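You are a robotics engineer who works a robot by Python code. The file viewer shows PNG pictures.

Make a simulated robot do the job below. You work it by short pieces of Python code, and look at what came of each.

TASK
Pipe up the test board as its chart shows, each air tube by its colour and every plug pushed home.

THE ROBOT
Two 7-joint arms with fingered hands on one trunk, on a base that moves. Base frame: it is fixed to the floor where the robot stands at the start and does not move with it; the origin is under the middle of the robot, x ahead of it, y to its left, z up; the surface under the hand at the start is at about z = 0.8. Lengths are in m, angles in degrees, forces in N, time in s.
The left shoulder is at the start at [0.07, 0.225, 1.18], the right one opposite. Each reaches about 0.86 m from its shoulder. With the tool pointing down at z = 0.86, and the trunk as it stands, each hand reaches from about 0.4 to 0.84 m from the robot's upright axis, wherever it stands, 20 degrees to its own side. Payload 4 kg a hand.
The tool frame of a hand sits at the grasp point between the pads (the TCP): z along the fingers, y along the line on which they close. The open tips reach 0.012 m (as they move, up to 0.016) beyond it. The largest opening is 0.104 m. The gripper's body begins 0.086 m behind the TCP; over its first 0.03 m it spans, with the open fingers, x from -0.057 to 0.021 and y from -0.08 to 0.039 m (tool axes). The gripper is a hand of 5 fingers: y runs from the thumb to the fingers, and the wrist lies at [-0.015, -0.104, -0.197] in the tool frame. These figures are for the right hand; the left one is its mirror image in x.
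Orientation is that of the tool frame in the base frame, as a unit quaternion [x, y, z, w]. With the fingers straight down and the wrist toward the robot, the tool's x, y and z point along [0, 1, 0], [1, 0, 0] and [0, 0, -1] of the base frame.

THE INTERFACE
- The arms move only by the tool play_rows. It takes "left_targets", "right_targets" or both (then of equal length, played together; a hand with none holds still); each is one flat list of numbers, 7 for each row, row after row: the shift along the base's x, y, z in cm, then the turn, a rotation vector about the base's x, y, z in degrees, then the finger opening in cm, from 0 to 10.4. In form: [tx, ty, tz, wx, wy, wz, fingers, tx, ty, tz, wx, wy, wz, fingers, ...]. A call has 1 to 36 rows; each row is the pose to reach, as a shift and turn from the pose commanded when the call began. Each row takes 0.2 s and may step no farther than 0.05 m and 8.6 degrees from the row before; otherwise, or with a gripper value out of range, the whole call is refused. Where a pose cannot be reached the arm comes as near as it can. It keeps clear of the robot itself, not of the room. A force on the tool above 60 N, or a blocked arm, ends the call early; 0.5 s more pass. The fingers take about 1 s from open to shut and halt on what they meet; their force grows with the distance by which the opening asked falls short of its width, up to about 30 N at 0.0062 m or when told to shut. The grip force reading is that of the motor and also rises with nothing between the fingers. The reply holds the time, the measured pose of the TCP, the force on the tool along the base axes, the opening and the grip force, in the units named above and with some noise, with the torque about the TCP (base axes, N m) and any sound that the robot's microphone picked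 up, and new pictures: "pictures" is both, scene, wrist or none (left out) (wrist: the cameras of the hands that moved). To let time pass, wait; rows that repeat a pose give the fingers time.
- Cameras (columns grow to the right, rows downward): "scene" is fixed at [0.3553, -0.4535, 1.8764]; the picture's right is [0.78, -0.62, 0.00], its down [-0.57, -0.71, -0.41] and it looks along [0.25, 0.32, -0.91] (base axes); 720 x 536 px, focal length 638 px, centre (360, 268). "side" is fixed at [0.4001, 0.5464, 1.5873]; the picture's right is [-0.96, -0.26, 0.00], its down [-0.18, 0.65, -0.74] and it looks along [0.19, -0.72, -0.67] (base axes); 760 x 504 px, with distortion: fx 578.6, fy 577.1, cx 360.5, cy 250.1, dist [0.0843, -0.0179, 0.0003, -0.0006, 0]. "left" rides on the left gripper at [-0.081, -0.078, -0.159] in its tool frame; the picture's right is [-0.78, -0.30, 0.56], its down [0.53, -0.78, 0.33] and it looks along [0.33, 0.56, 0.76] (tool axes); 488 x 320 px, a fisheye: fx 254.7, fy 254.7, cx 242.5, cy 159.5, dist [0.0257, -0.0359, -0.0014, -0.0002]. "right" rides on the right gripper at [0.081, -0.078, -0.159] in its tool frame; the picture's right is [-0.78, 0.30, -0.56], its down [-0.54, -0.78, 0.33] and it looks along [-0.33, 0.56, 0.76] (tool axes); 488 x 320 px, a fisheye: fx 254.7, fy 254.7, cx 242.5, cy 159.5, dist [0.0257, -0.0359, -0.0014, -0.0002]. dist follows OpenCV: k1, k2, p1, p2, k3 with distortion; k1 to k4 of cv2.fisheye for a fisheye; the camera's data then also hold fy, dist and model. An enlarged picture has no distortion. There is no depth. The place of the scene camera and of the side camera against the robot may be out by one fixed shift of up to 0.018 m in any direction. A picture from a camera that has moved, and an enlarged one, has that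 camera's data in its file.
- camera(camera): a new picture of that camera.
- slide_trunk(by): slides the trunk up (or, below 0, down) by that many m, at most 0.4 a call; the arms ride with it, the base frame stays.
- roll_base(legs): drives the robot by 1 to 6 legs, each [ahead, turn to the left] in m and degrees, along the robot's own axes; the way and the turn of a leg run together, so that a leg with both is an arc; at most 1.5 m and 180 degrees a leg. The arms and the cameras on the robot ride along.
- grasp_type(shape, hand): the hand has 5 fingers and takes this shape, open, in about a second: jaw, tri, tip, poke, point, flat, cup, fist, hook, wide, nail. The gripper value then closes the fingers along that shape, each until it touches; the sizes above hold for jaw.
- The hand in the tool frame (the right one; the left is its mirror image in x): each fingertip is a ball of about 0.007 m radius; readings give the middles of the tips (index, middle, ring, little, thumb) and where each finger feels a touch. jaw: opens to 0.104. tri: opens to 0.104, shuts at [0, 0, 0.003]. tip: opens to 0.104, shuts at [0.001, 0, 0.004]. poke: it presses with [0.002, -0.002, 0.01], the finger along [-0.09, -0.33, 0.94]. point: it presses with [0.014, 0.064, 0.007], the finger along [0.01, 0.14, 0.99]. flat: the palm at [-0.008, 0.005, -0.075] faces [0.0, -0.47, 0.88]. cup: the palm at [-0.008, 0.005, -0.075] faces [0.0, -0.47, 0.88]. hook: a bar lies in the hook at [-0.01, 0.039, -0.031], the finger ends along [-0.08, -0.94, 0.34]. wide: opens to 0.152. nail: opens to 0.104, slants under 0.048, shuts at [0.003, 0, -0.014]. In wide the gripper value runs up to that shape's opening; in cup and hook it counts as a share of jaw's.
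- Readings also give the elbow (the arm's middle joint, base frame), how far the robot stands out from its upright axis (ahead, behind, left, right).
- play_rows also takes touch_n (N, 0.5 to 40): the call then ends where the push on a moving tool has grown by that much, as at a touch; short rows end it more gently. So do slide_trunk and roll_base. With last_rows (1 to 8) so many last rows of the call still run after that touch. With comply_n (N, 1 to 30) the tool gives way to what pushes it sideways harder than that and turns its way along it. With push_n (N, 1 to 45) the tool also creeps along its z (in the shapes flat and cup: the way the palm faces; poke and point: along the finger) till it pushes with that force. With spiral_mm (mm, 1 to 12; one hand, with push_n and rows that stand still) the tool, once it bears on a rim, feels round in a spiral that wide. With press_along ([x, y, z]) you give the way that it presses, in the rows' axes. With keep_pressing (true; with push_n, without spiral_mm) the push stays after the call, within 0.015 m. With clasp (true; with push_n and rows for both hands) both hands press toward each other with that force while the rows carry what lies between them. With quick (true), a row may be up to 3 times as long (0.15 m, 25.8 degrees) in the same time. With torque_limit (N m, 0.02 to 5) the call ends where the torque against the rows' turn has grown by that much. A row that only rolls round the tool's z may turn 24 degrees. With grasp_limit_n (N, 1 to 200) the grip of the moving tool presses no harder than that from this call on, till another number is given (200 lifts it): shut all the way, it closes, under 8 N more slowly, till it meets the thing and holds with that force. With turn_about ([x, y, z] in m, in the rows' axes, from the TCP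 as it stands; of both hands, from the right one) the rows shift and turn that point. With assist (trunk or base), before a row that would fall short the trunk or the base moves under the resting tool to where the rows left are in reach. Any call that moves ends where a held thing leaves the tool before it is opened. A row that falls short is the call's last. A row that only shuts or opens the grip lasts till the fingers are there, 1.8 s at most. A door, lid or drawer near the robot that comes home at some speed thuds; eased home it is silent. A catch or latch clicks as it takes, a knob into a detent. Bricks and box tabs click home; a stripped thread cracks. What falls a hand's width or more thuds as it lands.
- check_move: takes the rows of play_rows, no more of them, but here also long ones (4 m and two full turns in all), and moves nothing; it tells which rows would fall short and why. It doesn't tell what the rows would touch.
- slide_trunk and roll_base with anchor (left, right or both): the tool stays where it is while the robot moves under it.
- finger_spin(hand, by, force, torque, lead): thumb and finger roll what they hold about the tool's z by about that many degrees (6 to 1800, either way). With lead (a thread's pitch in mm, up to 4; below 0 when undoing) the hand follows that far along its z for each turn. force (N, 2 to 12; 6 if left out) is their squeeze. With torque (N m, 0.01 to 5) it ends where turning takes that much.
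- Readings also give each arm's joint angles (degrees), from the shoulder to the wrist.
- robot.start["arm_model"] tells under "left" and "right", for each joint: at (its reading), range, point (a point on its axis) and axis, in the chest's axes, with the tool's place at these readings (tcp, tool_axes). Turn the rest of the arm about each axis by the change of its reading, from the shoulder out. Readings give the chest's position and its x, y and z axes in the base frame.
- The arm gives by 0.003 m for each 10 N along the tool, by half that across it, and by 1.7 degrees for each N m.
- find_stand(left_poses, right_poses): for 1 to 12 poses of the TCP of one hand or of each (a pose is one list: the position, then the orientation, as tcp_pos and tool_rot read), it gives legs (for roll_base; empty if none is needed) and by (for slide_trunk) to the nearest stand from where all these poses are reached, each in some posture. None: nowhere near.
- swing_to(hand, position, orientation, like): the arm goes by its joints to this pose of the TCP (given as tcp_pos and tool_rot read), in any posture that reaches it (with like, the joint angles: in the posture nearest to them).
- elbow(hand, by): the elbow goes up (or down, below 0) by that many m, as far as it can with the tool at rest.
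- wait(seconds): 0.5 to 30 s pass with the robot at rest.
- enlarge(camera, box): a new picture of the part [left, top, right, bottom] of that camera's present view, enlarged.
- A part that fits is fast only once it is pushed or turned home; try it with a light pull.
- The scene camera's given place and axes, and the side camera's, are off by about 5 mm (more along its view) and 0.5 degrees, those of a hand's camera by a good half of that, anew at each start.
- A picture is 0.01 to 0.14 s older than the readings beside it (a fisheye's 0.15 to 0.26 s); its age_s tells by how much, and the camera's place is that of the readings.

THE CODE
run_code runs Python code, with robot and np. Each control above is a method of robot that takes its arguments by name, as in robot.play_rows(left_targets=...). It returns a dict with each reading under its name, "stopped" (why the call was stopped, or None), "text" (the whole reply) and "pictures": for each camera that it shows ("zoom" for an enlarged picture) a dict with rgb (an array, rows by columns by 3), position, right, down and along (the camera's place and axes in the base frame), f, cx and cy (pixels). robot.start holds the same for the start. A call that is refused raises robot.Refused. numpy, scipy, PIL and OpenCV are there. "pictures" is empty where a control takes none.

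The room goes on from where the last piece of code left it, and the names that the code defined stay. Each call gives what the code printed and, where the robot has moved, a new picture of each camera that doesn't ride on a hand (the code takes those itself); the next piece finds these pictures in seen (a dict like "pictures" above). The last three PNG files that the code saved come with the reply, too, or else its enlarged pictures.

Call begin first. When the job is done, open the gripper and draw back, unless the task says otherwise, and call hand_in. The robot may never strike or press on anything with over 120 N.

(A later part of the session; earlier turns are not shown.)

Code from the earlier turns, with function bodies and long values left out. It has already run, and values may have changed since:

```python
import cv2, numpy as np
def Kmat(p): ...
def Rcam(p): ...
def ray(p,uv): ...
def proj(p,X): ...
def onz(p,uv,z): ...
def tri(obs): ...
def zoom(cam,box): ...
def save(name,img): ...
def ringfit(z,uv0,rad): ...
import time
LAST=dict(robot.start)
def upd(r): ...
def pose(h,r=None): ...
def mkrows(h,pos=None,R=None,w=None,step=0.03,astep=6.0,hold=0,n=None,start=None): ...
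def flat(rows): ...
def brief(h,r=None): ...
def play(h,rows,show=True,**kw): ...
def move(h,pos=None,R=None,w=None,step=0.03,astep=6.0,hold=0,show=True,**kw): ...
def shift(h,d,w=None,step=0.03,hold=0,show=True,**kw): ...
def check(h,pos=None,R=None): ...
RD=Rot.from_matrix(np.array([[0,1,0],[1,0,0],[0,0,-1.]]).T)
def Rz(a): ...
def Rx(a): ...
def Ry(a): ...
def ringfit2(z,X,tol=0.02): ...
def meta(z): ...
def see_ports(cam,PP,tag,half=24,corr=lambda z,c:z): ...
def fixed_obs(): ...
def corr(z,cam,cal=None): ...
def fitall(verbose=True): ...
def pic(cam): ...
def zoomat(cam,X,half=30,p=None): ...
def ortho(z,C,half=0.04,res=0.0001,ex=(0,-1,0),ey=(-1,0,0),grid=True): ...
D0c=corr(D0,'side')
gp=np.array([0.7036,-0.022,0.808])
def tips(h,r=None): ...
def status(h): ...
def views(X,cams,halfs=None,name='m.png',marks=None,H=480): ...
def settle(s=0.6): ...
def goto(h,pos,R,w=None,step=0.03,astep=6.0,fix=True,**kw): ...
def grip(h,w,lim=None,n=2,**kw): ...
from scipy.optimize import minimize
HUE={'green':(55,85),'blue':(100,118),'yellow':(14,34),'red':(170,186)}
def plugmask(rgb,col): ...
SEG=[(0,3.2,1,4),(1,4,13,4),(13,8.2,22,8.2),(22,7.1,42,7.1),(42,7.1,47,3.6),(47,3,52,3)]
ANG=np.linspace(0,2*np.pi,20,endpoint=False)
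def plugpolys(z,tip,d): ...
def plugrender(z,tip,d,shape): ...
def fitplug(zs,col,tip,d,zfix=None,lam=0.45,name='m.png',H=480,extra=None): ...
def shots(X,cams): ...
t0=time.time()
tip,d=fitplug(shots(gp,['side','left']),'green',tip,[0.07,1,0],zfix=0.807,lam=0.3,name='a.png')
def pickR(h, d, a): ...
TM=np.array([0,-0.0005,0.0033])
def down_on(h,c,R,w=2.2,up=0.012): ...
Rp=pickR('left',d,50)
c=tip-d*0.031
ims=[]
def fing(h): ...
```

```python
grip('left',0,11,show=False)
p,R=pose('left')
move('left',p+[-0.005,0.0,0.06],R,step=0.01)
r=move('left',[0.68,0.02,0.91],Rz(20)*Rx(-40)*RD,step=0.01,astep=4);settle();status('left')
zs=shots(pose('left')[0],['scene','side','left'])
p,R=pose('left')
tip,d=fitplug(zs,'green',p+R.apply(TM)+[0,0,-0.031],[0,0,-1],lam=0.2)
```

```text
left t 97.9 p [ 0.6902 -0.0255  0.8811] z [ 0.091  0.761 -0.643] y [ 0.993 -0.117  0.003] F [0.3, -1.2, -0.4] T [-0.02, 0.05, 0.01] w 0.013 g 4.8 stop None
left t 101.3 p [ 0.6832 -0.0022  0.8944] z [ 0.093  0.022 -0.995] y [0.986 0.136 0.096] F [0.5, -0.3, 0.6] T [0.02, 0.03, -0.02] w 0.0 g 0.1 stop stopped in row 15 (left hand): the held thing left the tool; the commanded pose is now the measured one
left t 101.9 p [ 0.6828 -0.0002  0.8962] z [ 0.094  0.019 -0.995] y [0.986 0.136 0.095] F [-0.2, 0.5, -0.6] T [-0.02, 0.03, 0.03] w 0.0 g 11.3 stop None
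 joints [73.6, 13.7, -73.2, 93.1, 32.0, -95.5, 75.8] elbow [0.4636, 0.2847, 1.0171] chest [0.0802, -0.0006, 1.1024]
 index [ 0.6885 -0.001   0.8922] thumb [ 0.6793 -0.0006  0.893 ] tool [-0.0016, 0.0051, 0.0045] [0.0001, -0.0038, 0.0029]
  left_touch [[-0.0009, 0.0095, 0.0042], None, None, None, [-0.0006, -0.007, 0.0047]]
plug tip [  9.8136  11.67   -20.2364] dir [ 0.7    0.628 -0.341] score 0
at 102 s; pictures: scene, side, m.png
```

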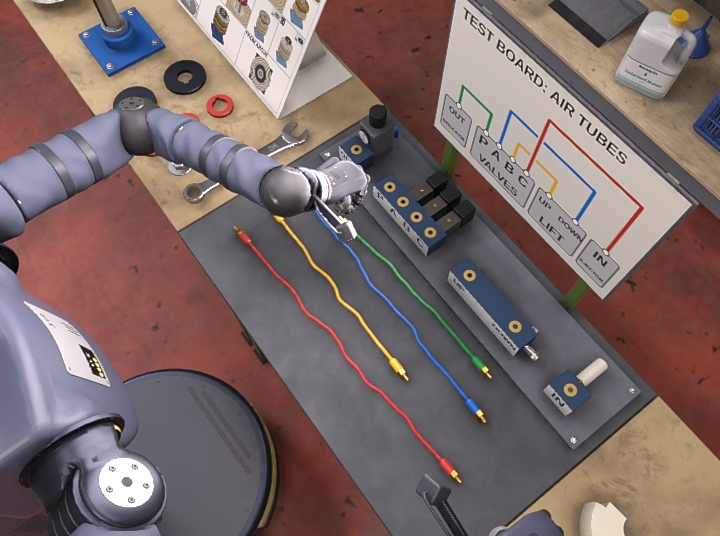

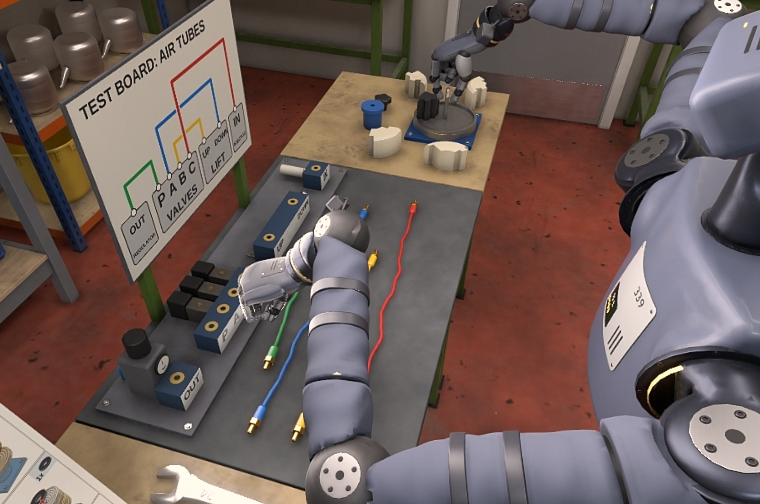

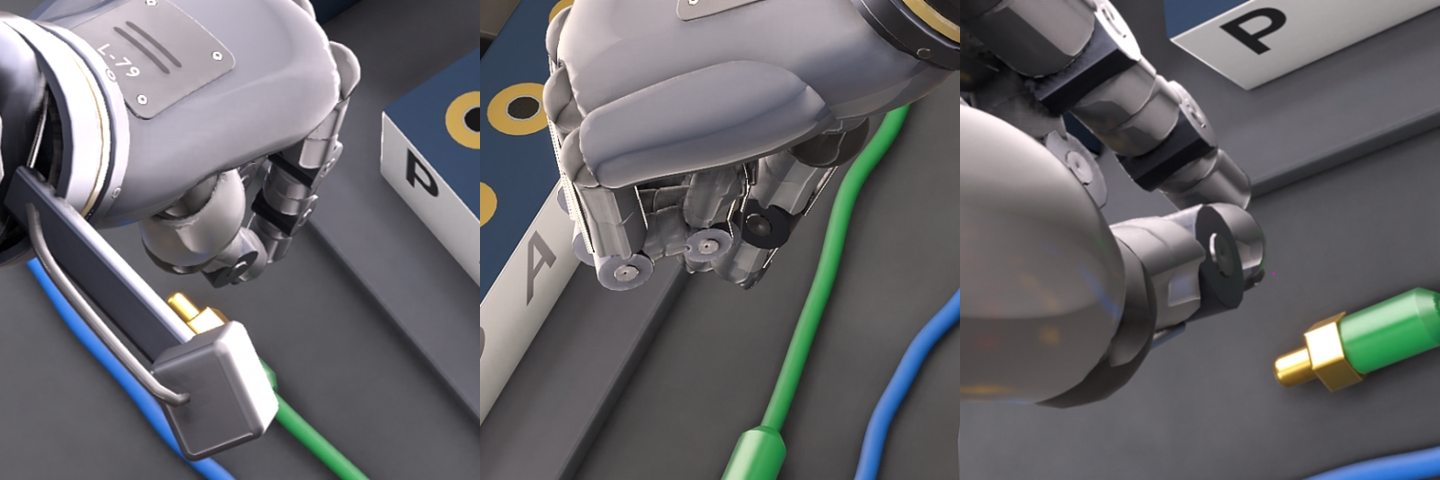

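```python
move('left',[0.64,0.05,0.95],Rx(20)*RD,w=2.4);settle()
upd(robot.grasp_type(shape='tri',hand='left'));grip('left',2.2,200,n=3);settle();status('left');print(LAST['left_fingertips'])
g=onz(D0c,(266,367),0.807);print(g)
tip,d=fitplug(shots(g-[0,0.025,0],['side','left']),'green',g,[0.07,1,0],zfix=0.807,lam=0.3,name='a.png')
```

```text
left t 103.2 p [0.6412 0.0506 0.9511] z [ 0.003  0.341 -0.94 ] y [1.    0.005 0.005] F [-1.1, 0.5, -0.7] T [-0.01, 0.0, 0.0] w 0.0208 g 0.0 stop None
left t 106.7 p [0.6417 0.0503 0.9512] z [-0.002  0.341 -0.94 ] y [ 1.     0.003 -0.001] F [-0.4, 0.1, -0.3] T [0.02, 0.0, 0.02] w 0.0213 g 0.1 stop None
left t 107.2 p [0.6417 0.0503 0.9512] z [-0.002  0.341 -0.94 ] y [ 1.     0.003 -0.001] F [-0.4, 0.5, -0.6] T [-0.03, -0.01, 0.03] w 0.0222 g 0.0 stop None
 joints [85.5, 15.6, -77.6, 98.0, 44.9, -109.4, 63.2] elbow [0.4711, 0.2959, 1.0781] chest [0.08, -0.0003, 1.0997]
 index [0.6593 0.0433 0.944 ] thumb [0.6223 0.0514 0.9487] tool [-0.0091, 0.0176, 0.0043] [0.0002, -0.0194, 0.0027]
  left_touch [[-0.0009, 0.0095, 0.0042], None, None, None, [-0.0006, -0.007, 0.0047]]
[[-0.0091, 0.0176, 0.0043], [0.0092, 0.0179, 0.003], [0.025, -0.0071, -0.0558], [0.037, -0.0086, -0.0621], [0.0002, -0.0194, 0.0027]]
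[0.6816 0.0354 0.807 ]
plug tip [0.682  0.0389 0.807 ] dir [-0.011  1.     0.   ] score 360
at 107 s; pictures: scene, side, a.png
```

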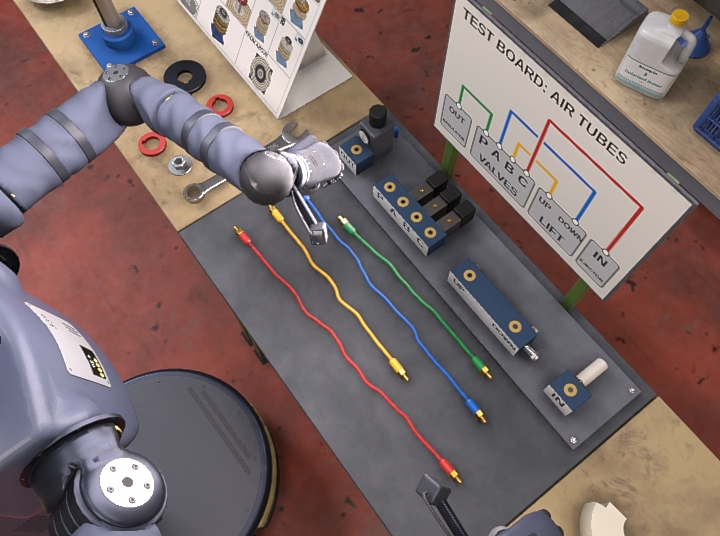

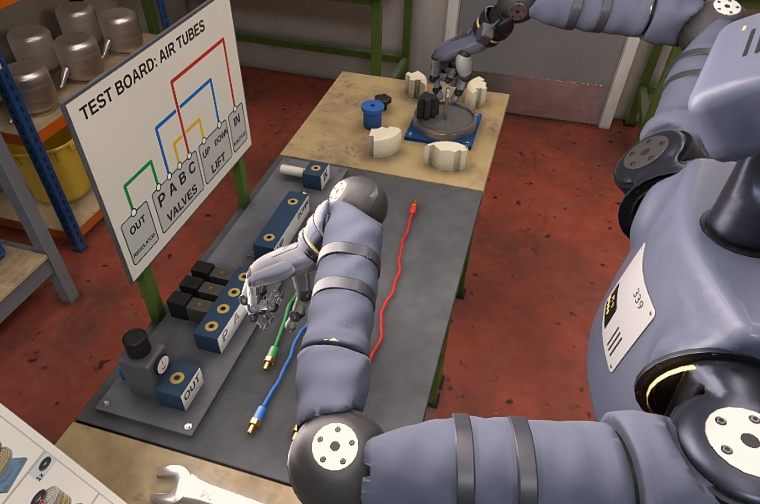

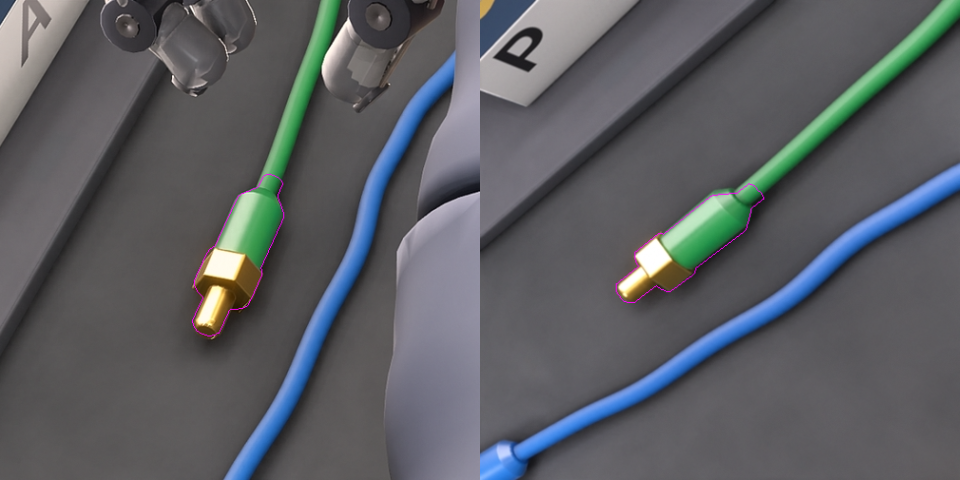

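```python
def pickR(h,d,a,roll=0):
    if h=='left': return Rz(np.degrees(np.arctan2(-d[0],d[1])))*Ry(-roll)*Rx(a)*RD
    return Rz(np.degrees(np.arctan2(d[0],-d[1])))*Ry(-roll)*Rx(-a)*RD
def fing(h):
    t=LAST[h+'_fingertips'];print('  w',LAST[h+'_width'],'g',LAST[h+'_gripper_force'],'tips',t[0],t[1],t[4],'touch',LAST.get(h+'_touch'))
def down_on(h,c,R,w=2.2,up=0.014):
    p=c-R.apply(TM)
    goto(h,p+[0,0,up],R,w=w)
    r=shift(h,[0,0,-up-0.004],step=0.0015,touch_n=2.5);settle()
    print(' tips',tips(h)[[0,1,4]].round(4).tolist(),'touch',LAST.get(h+'_touch'),'F',LAST.get(h+'_mean force'))
Rp=pickR('left',d,40,11);c=tip-d*0.031+[0.001,0,0]
move('left',c+[0,0,0.06],Rp,w=2.1);settle()
down_on('left',c,Rp,w=2.1)
zs=views(pose('left')[0],['side','left'],name='a.png')
grip('left',0,7);fing('left');print(tips('left')[[0,1,4]])
zs=views(pose('left')[0],['side','left'],name='b.png')
```

```text
left t 108.6 p [0.684  0.0077 0.8641] z [ 0.141  0.648 -0.749] y [0.981 0.011 0.194] F [0.2, 0.5, -0.2] T [0.0, -0.01, 0.0] w 0.0226 g 0.1 stop None
left t 111.7 p [0.6827 0.0069 0.8244] z [ 0.137  0.643 -0.753] y [0.982 0.011 0.188] F [-1.0, -0.7, -0.7] T [0.0, 0.03, 0.01] w 0.0226 g 0.0 stop None
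left t 114.3 p [0.6816 0.0053 0.815 ] z [ 0.137  0.643 -0.753] y [0.982 0.011 0.188] F [0.2, -0.6, 1.7] T [0.01, 0.02, 0.03] w 0.0205 g 0.1 stop stopped in row 11 (left hand): the force on the tool changed by as much as was asked; the commanded pose now lies on the row's line, as far along as the tool got
 tips [[0.7015, 0.0021, 0.8093], [0.6992, 0.0153, 0.8219], [0.6649, 0.0088, 0.8104]] touch [None, None, None, None, [-0.0027, -0.0206, 0.0124]] F [0.07, 0.38, 2.86]
left t 116.0 p [0.6828 0.0061 0.8151] z [ 0.139  0.643 -0.753] y [0.981 0.011 0.191] F [0.8, -0.1, 1.6] T [0.03, 0.01, -0.02] w 0.0138 g 7.1 stop None
  w 0.0138 g 7.1 tips [-0.0087, 0.0127, 0.0041] [0.0085, 0.0087, 0.0043] [0.0008, -0.0169, 0.0031] touch [[-0.0087, 0.006, 0.003], [0.0072, 0.0039, 0.0055], None, None, [-0.0013, -0.0151, 0.0084]]
[[0.697  0.0022 0.809 ]
 [0.6908 0.0155 0.8189]
 [0.6665 0.0085 0.81  ]]
at 116 s; pictures: scene, side, a.png, b.png
```

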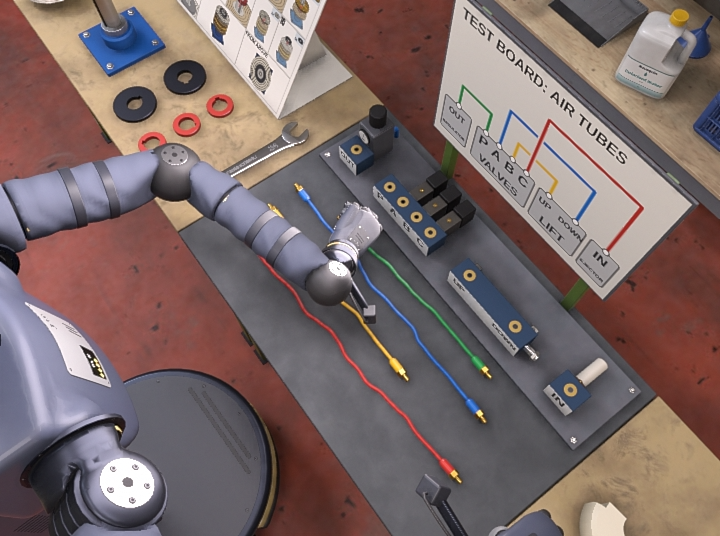

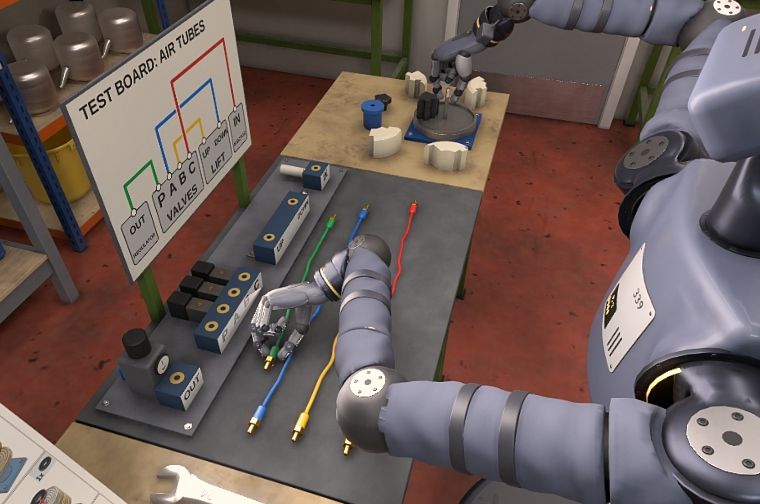

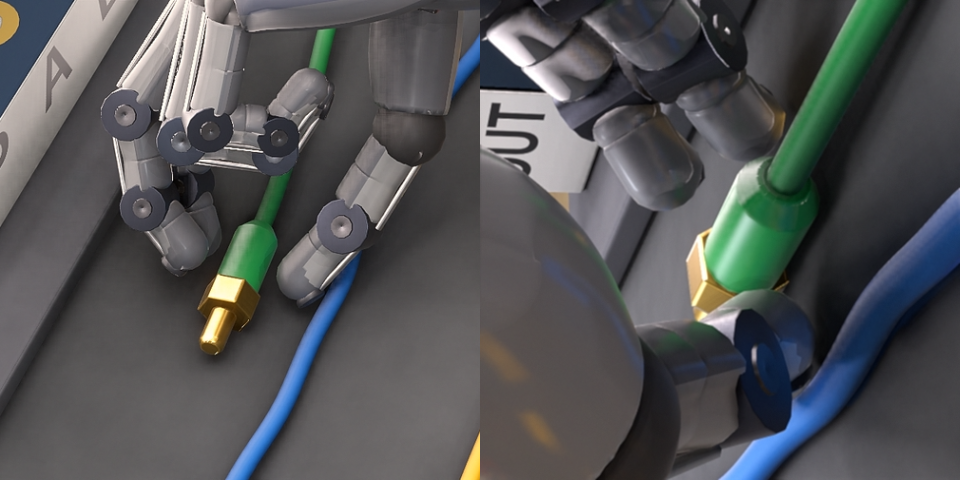

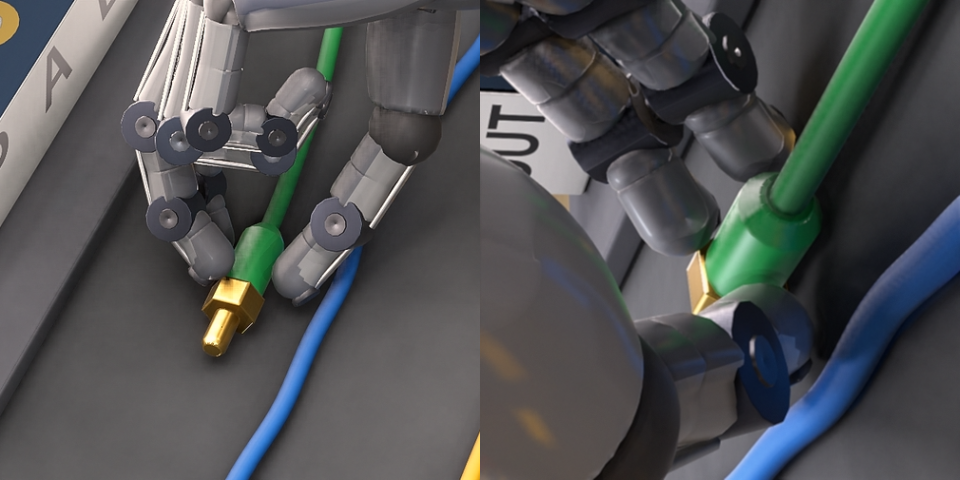

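```python
shift('left',[0,0,0.008],step=0.002);settle();fing('left');print(tips('left')[[0,1,4]])
zs=views(pose('left')[0],['side','left'],name='b.png')
```

```text
left t 117.5 p [0.6828 0.0052 0.8222] z [ 0.137  0.643 -0.753] y [0.982 0.011 0.188] F [0.0, 0.0, 0.9] T [-0.02, 0.01, 0.02] w 0.0066 g 7.0 stop None
  w 0.0035 g 7.1 tips [-0.0085, 0.0059, 0.0029] [0.0095, 0.0032, 0.0015] [0.0, -0.0062, 0.0007] touch [[-0.0091, 0.0022, 0.0056], None, None, None, [-0.0003, -0.005, 0.0046]]
[[0.6899 0.0006 0.8161]
 [0.6847 0.0135 0.828 ]
 [0.6766 0.0056 0.8208]]
at 118 s; pictures: scene, side, b.png
```

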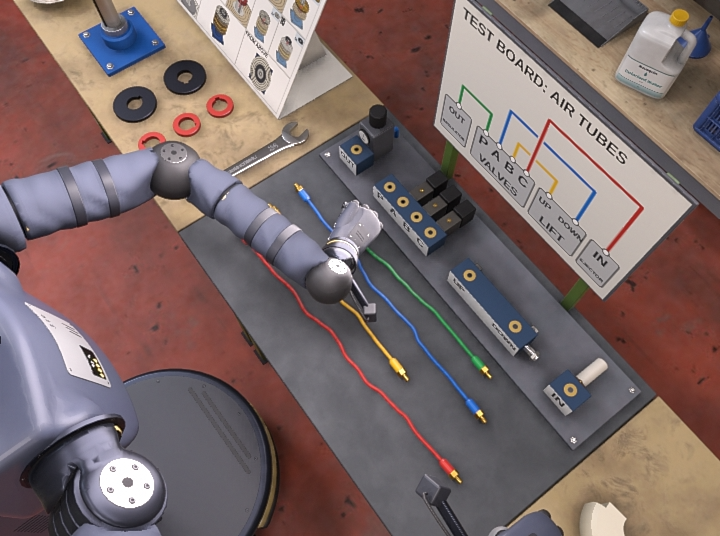

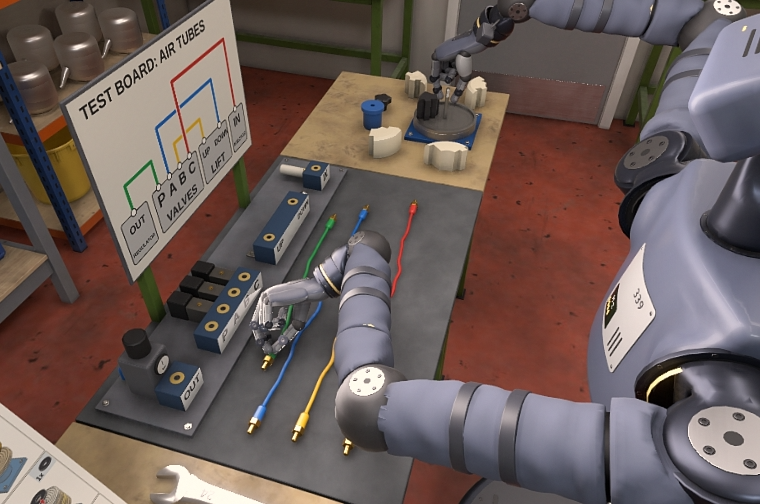

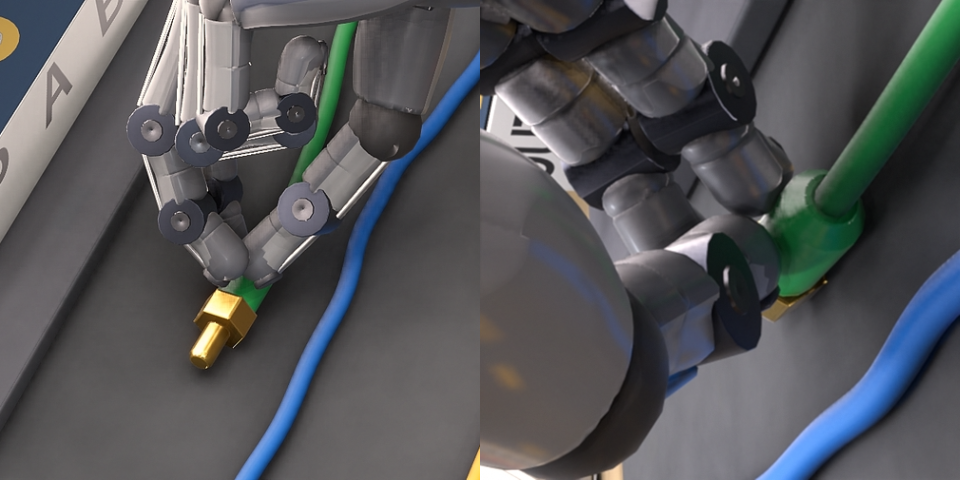

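```python
shift('left',[0,0,0.04],w=2.1,hold=1);settle()
tip,d=fitplug(shots(tip-d*0.025,['side','left']),'green',tip,d,zfix=0.807,lam=0.3,name='a.png')
Rp=pickR('left',d,8,-2);c=tip-d*0.030
move('left',c+[0,0,0.05],Rp,w=2.1);settle()
down_on('left',c,Rp,w=2.1)
grip('left',0,7);fing('left');print(tips('left')[[0,1,4]])
zs=views(pose('left')[0],['side','left'],name='b.png')
shift('left',[0,0,0.008],step=0.002);settle();fing('left');print(tips('left')[[0,1,4]])
zs=views(pose('left')[0],['side','left'],name='c.png')
```

```text
left t 119.4 p [0.6812 0.0064 0.8632] z [ 0.137  0.643 -0.753] y [0.982 0.011 0.188] F [-0.1, -0.3, 0.9] T [0.01, 0.03, -0.02] w 0.0212 g 0.0 stop None
plug tip [0.6804 0.0403 0.807 ] dir [-0.011  1.     0.   ] score 363
left t 121.6 p [0.6825 0.0105 0.8553] z [-0.03   0.139 -0.99 ] y [ 1.     0.012 -0.029] F [1.1, -0.6, 0.3] T [-0.01, 0.03, 0.02] w 0.0217 g 0.1 stop None
left t 124.7 p [0.6817 0.0097 0.8239] z [-0.039  0.137 -0.99 ] y [ 0.999  0.01  -0.038] F [0.3, -0.5, -0.9] T [0.01, 0.0, -0.01] w 0.0217 g 0.1 stop None
left t 127.1 p [0.6825 0.0107 0.8139] z [-0.032  0.141 -0.99 ] y [ 0.999  0.011 -0.03 ] F [0.1, 1.0, 1.0] T [0.0, -0.04, 0.02] w 0.0217 g 0.1 stop stopped in row 9 (left hand): the force on the tool changed by as much as was asked; the commanded pose now lies on the row's line, as far along as the tool got
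 tips [[0.6998, 0.0021, 0.8087], [0.7007, 0.0188, 0.812], [0.6636, 0.0108, 0.8118]] touch [[-0.0127, 0.0177, 0.0124], None, None, None, None] F [-0.41, 0.63, 1.58]
left t 128.8 p [0.6818 0.0096 0.8156] z [-0.033  0.142 -0.989] y [ 0.999  0.009 -0.032] F [0.1, -0.3, 2.9] T [0.04, -0.01, 0.02] w 0.0091 g 4.5 stop None
  w 0.0091 g 4.5 tips [-0.0084, 0.0117, 0.0046] [0.0091, 0.0107, 0.0039] [0.0002, -0.0137, 0.0033] touch [[-0.0099, 0.006, 0.0068], [0.0088, 0.0058, 0.0072], None, None, [0.0, -0.0093, 0.0063]]
[[0.6934 0.002  0.8095]
 [0.6923 0.0193 0.8127]
 [0.668  0.0101 0.8128]]
left t 130.3 p [0.6819 0.0107 0.8233] z [-0.033  0.142 -0.989] y [ 0.999  0.009 -0.032] F [-0.5, 0.6, 1.8] T [-0.01, -0.02, 0.02] w 0.0054 g 4.6 stop None
  w 0.0053 g 5.0 tips [-0.0079, 0.0049, 0.0035] [0.009, 0.0065, 0.0036] [-0.0005, -0.0065, 0.0013] touch [[-0.0086, 0.0005, 0.0053], [0.0056, 0.0043, 0.0103], None, None, [-0.0035, -0.0057, 0.008]]
[[0.6868 0.0034 0.8186]
 [0.6883 0.0202 0.8208]
 [0.6755 0.0103 0.8222]]
at 131 s; pictures: scene, side, a.png, b.png, c.png
```

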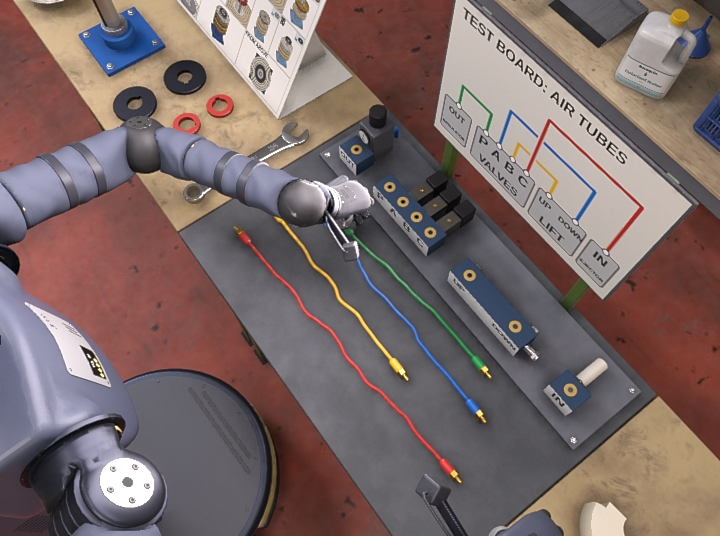

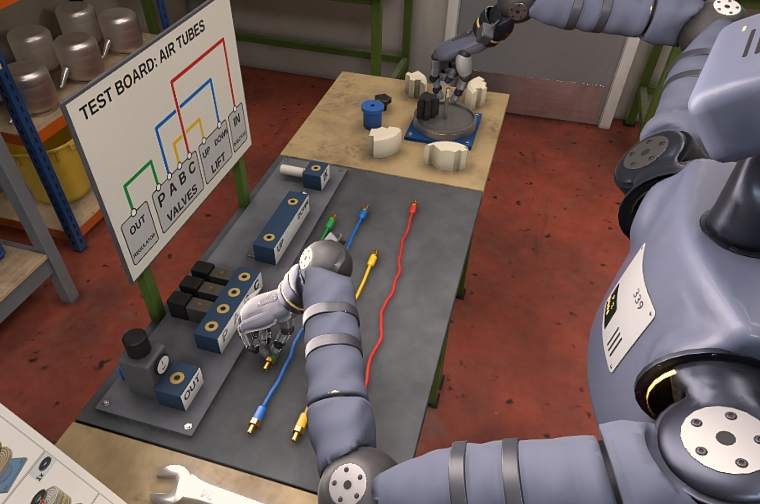

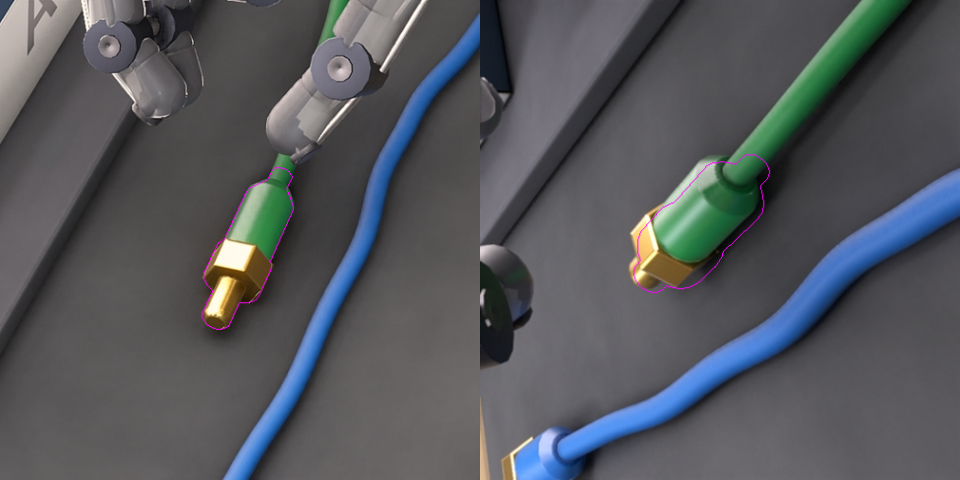

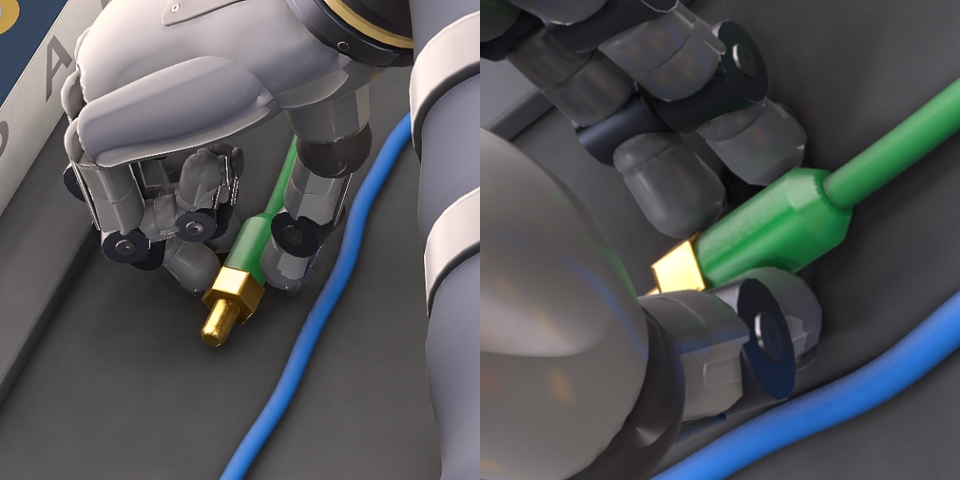

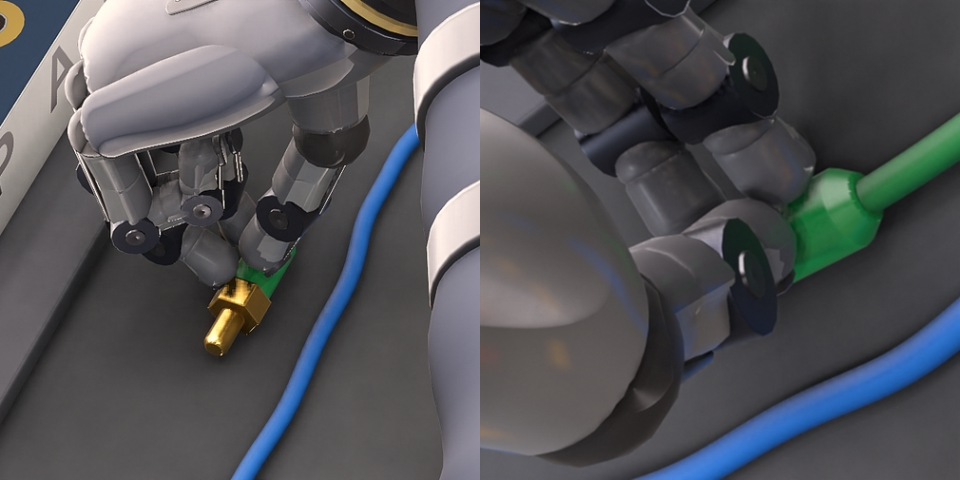

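```python
shift('left',[0,0,0.05],w=2.1,hold=1);settle()
move('left',[0.62,0.08,0.93],Rx(35)*RD);settle()
upd(robot.grasp_type(shape='nail',hand='left'))
ims=[]
for w in(4.0,2.4,1.5,0.6):
    grip('left',w,200,n=3,show=False);settle();print(w,LAST['left_width'],LAST['left_fingertips'])
    z=zoomat('side',pose('left')[0]+[0,-0.02,0.03],40);ims.append(z['rgb'][:,128:632])
save('m.png',cv2.resize(np.hstack(ims),None,fx=0.8,fy=0.8,interpolation=cv2.INTER_AREA))
```

```text
left t 131.9 p [0.6814 0.0097 0.8712] z [-0.033  0.142 -0.989] y [ 0.999  0.009 -0.032] F [-0.1, 0.7, -0.1] T [-0.03, -0.01, 0.0] w 0.0184 g 0.1 stop None
left t 133.9 p [0.62   0.0789 0.931 ] z [ 0.006  0.571 -0.821] y [ 1.    -0.001  0.007] F [-0.2, 0.0, 0.4] T [-0.05, 0.03, -0.01] w 0.0189 g 0.2 stop None
4.0 0.0406 [[-0.0015, 0.0269, -0.0143], [0.009, -0.0039, -0.047], [0.0252, -0.007, -0.0551], [0.0362, -0.0076, -0.0619], [-0.0011, -0.0279, -0.0155]]
2.4 0.0244 [[-0.0025, 0.0186, -0.014], [0.009, -0.0039, -0.047], [0.0258, -0.0071, -0.0564], [0.0359, -0.0076, -0.0608], [-0.0018, -0.0201, -0.0149]]
1.5 0.0148 [[-0.0035, 0.0134, -0.013], [0.009, -0.0039, -0.047], [0.0258, -0.0071, -0.0564], [0.0361, -0.0082, -0.062], [-0.0011, -0.0159, -0.0149]]
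0.6 0.0063 [[-0.0034, 0.0092, -0.0146], [0.008, -0.0039, -0.047], [0.0249, -0.0067, -0.0546], [0.0361, -0.0082, -0.062], [-0.0018, -0.0111, -0.0146]]
at 144 s; pictures: scene, side, m.png
```

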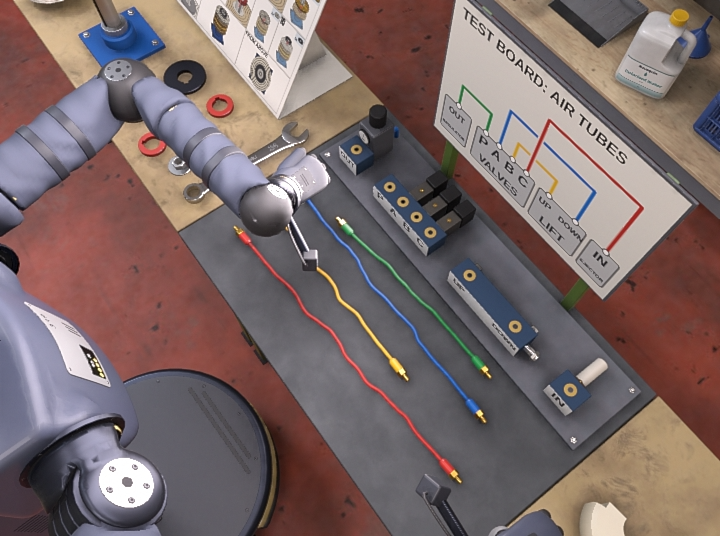

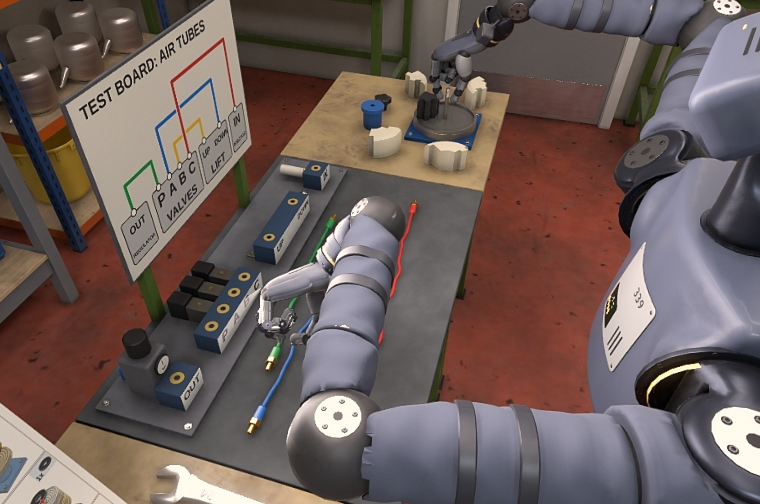

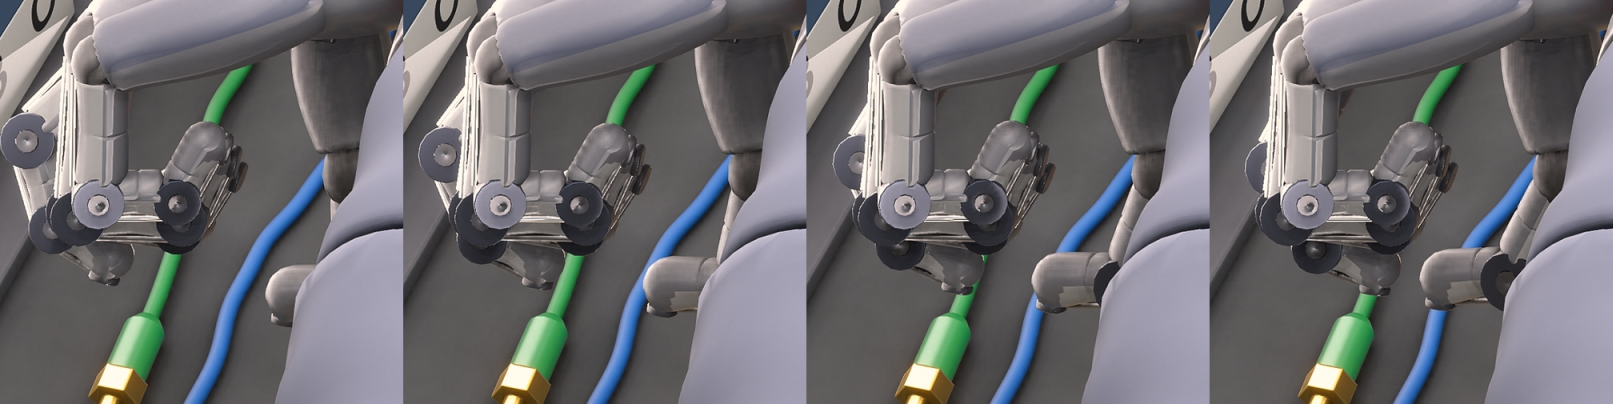

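```python
upd(robot.grasp_type(shape='tip',hand='left'));grip('left',2.1,200,n=3,show=False);settle()
tip,d=fitplug(shots(tip-d*0.025,['side','left']),'green',tip,d,zfix=0.8075,lam=0.3,name='a.png')
Rp=pickR('left',d,50,-2);c=tip-d*0.030
move('left',c+[0,0,0.05],Rp,w=2.1);settle()
down_on('left',c,Rp,w=2.1)
grip('left',0,7);fing('left');print(tips('left')[[0,4]])
grip('left',0,9,show=False)
shift('left',[0,0,0.012],step=0.003);settle();fing('left')
def handzoom(h,half=45):
    p,R=pose(h);return zoomat(h,p+R.apply([0,0,0.003]),half)
def sq(z,H=400):
    im=z['rgb'];h,w=im.shape[:2];o=(w-h)//2;return cv2.resize(im[:,o:o+h],(H,H),interpolation=cv2.INTER_AREA)
top=[];bot=[]
def rec():
    top.append(sq(handzoom('left')));bot.append(sq(zoomat('scene',pose('left')[0]+[0,-0.08,-0.01],80)))
rec()
for i in range(3):
    p,R=pose('left');r=move('left',p+[0,0,0.006],Rx(-15)*R,astep=2,show=False);settle();print(r['stopped']);fing('left');rec()
    if LAST['left_width']<0.008: break
save('m.png',np.vstack([np.hstack(top),np.hstack(bot)]))
```

```text
plug tip [0.677  0.0397 0.8075] dir [-0.021  1.     0.   ] score 349
left t 148.8 p [0.678  0.0104 0.8581] z [-0.043  0.768 -0.639] y [ 0.999  0.028 -0.034] F [-0.4, 0.3, 1.1] T [-0.01, 0.0, 0.0] w 0.0185 g 0.1 stop None
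left t 152.0 p [0.6771 0.0059 0.8224] z [-0.04   0.762 -0.646] y [ 0.999  0.022 -0.037] F [-1.1, 0.5, -0.5] T [0.0, 0.0, -0.01] w 0.0185 g 0.0 stop None
left t 154.6 p [0.6766 0.007  0.8137] z [-0.042  0.762 -0.646] y [ 0.999  0.02  -0.04 ] F [-0.2, -1.5, 2.4] T [-0.04, 0.07, 0.04] w 0.0189 g 0.1 stop stopped in row 10 (left hand): the force on the tool changed by as much as was asked; the commanded pose now lies on the row's line, as far along as the tool got
 tips [[0.6935, 0.0104, 0.81], [0.6744, -0.0235, 0.8503], [0.6568, 0.0095, 0.8129]] touch [[-0.0086, 0.0005, 0.0053], [0.0056, 0.0043, 0.0103], None, None, [-0.0035, -0.0057, 0.008]] F [-0.8, 0.17, 1.84]
left t 156.7 p [0.6768 0.0072 0.814 ] z [-0.04   0.762 -0.646] y [ 0.999  0.022 -0.037] F [-0.3, 0.3, 3.4] T [0.03, 0.0, 0.0] w 0.007 g 7.0 stop None
  w 0.007 g 7.0 tips [-0.0007, 0.0093, 0.0054] [0.0093, -0.0039, -0.0536] [0.0008, -0.0152, 0.0034] touch [[-0.003, 0.0053, 0.0062], None, None, None, [0.0002, -0.0097, 0.0045]]
[[0.6859 0.0111 0.8096]
 [0.6615 0.01   0.813 ]]
left t 159.2 p [0.6782 0.0069 0.8242] z [-0.04   0.762 -0.646] y [ 0.999  0.022 -0.037] F [-0.3, -0.4, 0.3] T [0.01, -0.02, -0.03] w 0.0001 g 4.6 stop stopped in row 5 (left hand): the held thing left the tool; the commanded pose is now the measured one
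  w 0.0001 g 9.4 tips [-0.0016, 0.0014, 0.0044] [0.0074, -0.0034, -0.0558] [0.003, -0.007, 0.0027] touch [[-0.0033, 0.0054, 0.0059], None, None, None, [-0.0008, -0.0112, 0.0055]]
None
  w 0.0001 g 9.6 tips [-0.0014, 0.0025, 0.0038] [0.0079, -0.0033, -0.0472] [0.0017, -0.0077, 0.0048] touch [[-0.0033, 0.0054, 0.0059], None, None, None, [-0.0008, -0.0112, 0.0055]]
at 163 s; pictures: scene, side, a.png, m.png
```

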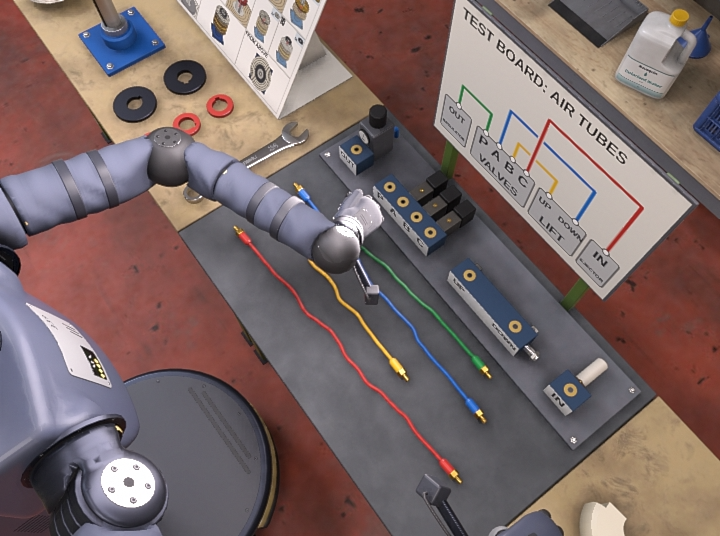

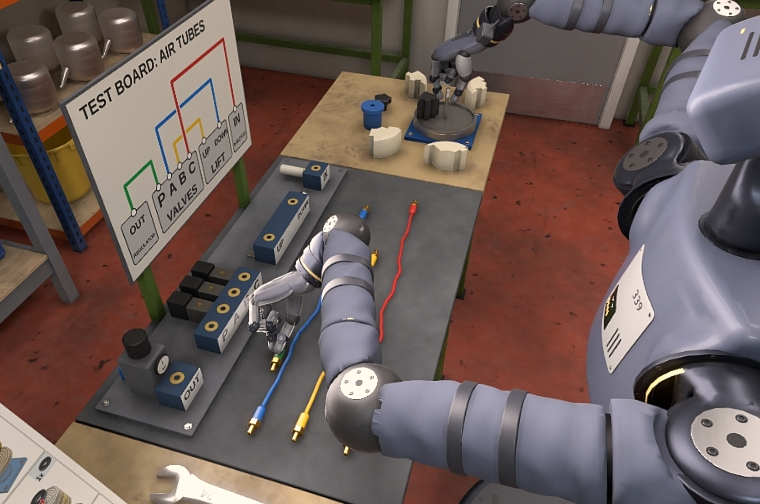

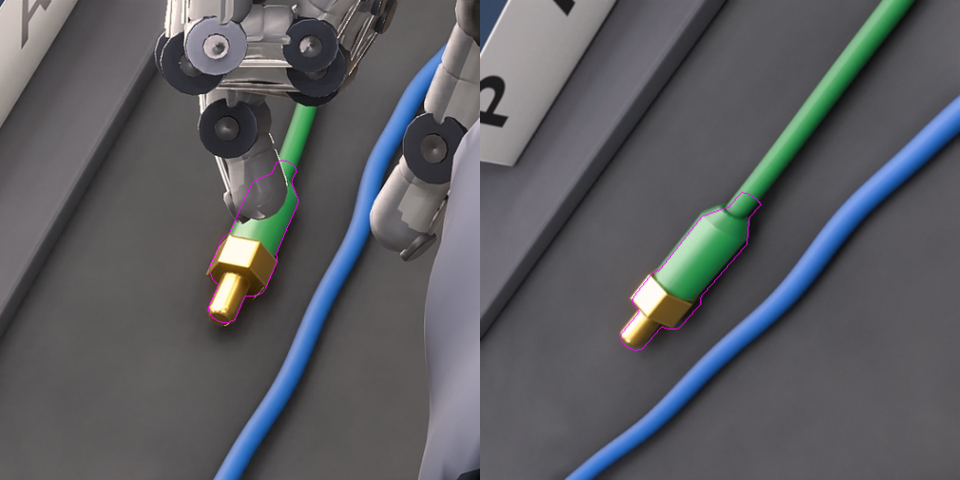

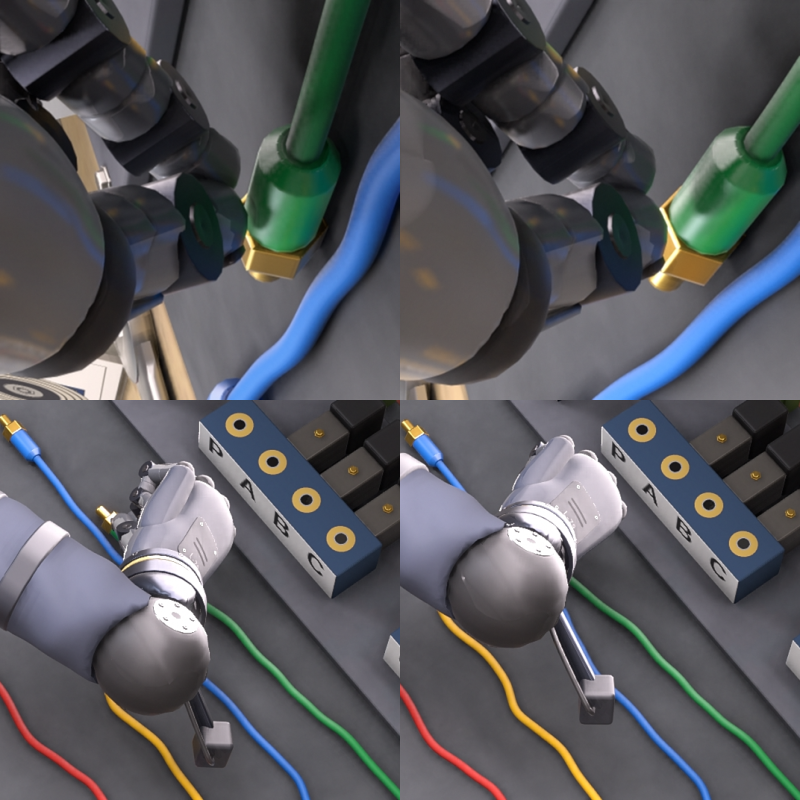

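```python
shift('left',[0,0,0.04],w=2.1,hold=1);settle()
move('left',[0.60,0.115,0.88],Rx(50)*RD);settle()
tip,d=fitplug(shots([0.594,0.122,0.808],['side','left']),'yellow',[0.594,0.147,0.8075],[0.04,1,0],zfix=0.8075,lam=0.3,name='a.png')
Rp=pickR('left',d,50,-2);c=tip-d*0.031
move('left',c+[0,0,0.04],Rp,w=2.2);settle();status('left')
down_on('left',c,Rp,w=2.2)
zs=views(pose('left')[0],['side','left'],name='b.png')
```

```text
left t 165.8 p [0.6788 0.0065 0.8712] z [-0.04   0.569 -0.821] y [ 0.999  0.01  -0.041] F [-0.9, -0.1, 0.4] T [0.02, -0.03, 0.03] w 0.0202 g 0.0 stop None
left t 167.9 p [0.5969 0.1147 0.8768] z [-0.002  0.763 -0.647] y [ 1.    -0.    -0.003] F [0.2, -0.2, 0.1] T [0.01, -0.02, 0.01] w 0.0205 g 0.0 stop None
plug tip [0.5939 0.1422 0.8075] dir [0.031 1.    0.   ] score 246
left t 169.3 p [0.5958 0.1118 0.8472] z [ 0.002  0.768 -0.64 ] y [ 0.999 -0.03  -0.033] F [0.7, 0.1, 0.0] T [0.0, -0.02, 0.0] w 0.0205 g 0.0 stop None
left t 169.9 p [0.5954 0.1116 0.8475] z [ 0.003  0.767 -0.641] y [ 0.999 -0.031 -0.031] F [0.1, 0.7, 0.1] T [0.0, 0.01, 0.01] w 0.0205 g 0.0 stop None
 joints [95.7, 8.1, -116.1, 101.3, 52.6, -108.6, 74.1] elbow [0.481, 0.2532, 1.1217] chest [0.0791, -0.0008, 1.0999]
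 index [0.6129 0.1141 0.8447] thumb [0.5774 0.1146 0.8467] tool [0.0002, 0.0175, 0.0038] [0.0005, -0.018, 0.0028]
  left_touch [[-0.0033, 0.0054, 0.0059], None, None, None, [-0.0008, -0.0112, 0.0055]]
left t 172.6 p [0.5942 0.1084 0.8245] z [-0.003  0.767 -0.642] y [ 0.999 -0.033 -0.043] F [0.0, 0.2, -0.2] T [0.0, 0.01, -0.01] w 0.0205 g 0.1 stop None
left t 175.6 p [0.5926 0.1071 0.8109] z [-0.006  0.767 -0.642] y [ 0.999 -0.03  -0.045] F [-0.9, 0.3, 1.0] T [0.0, -0.03, 0.0] w 0.022 g 0.0 stop stopped in row 12 (left hand): the force on the tool changed by as much as was asked; the commanded pose now lies on the row's line, as far along as the tool got
 tips [[0.6112, 0.1095, 0.8074], [0.5892, 0.076, 0.8468], [0.574, 0.11, 0.8096]] touch [[-0.0032, 0.0213, 0.0125], None, None, None, None] F [0.11, -0.5, 0.99]
at 176 s; pictures: scene, side, a.png, b.png
```

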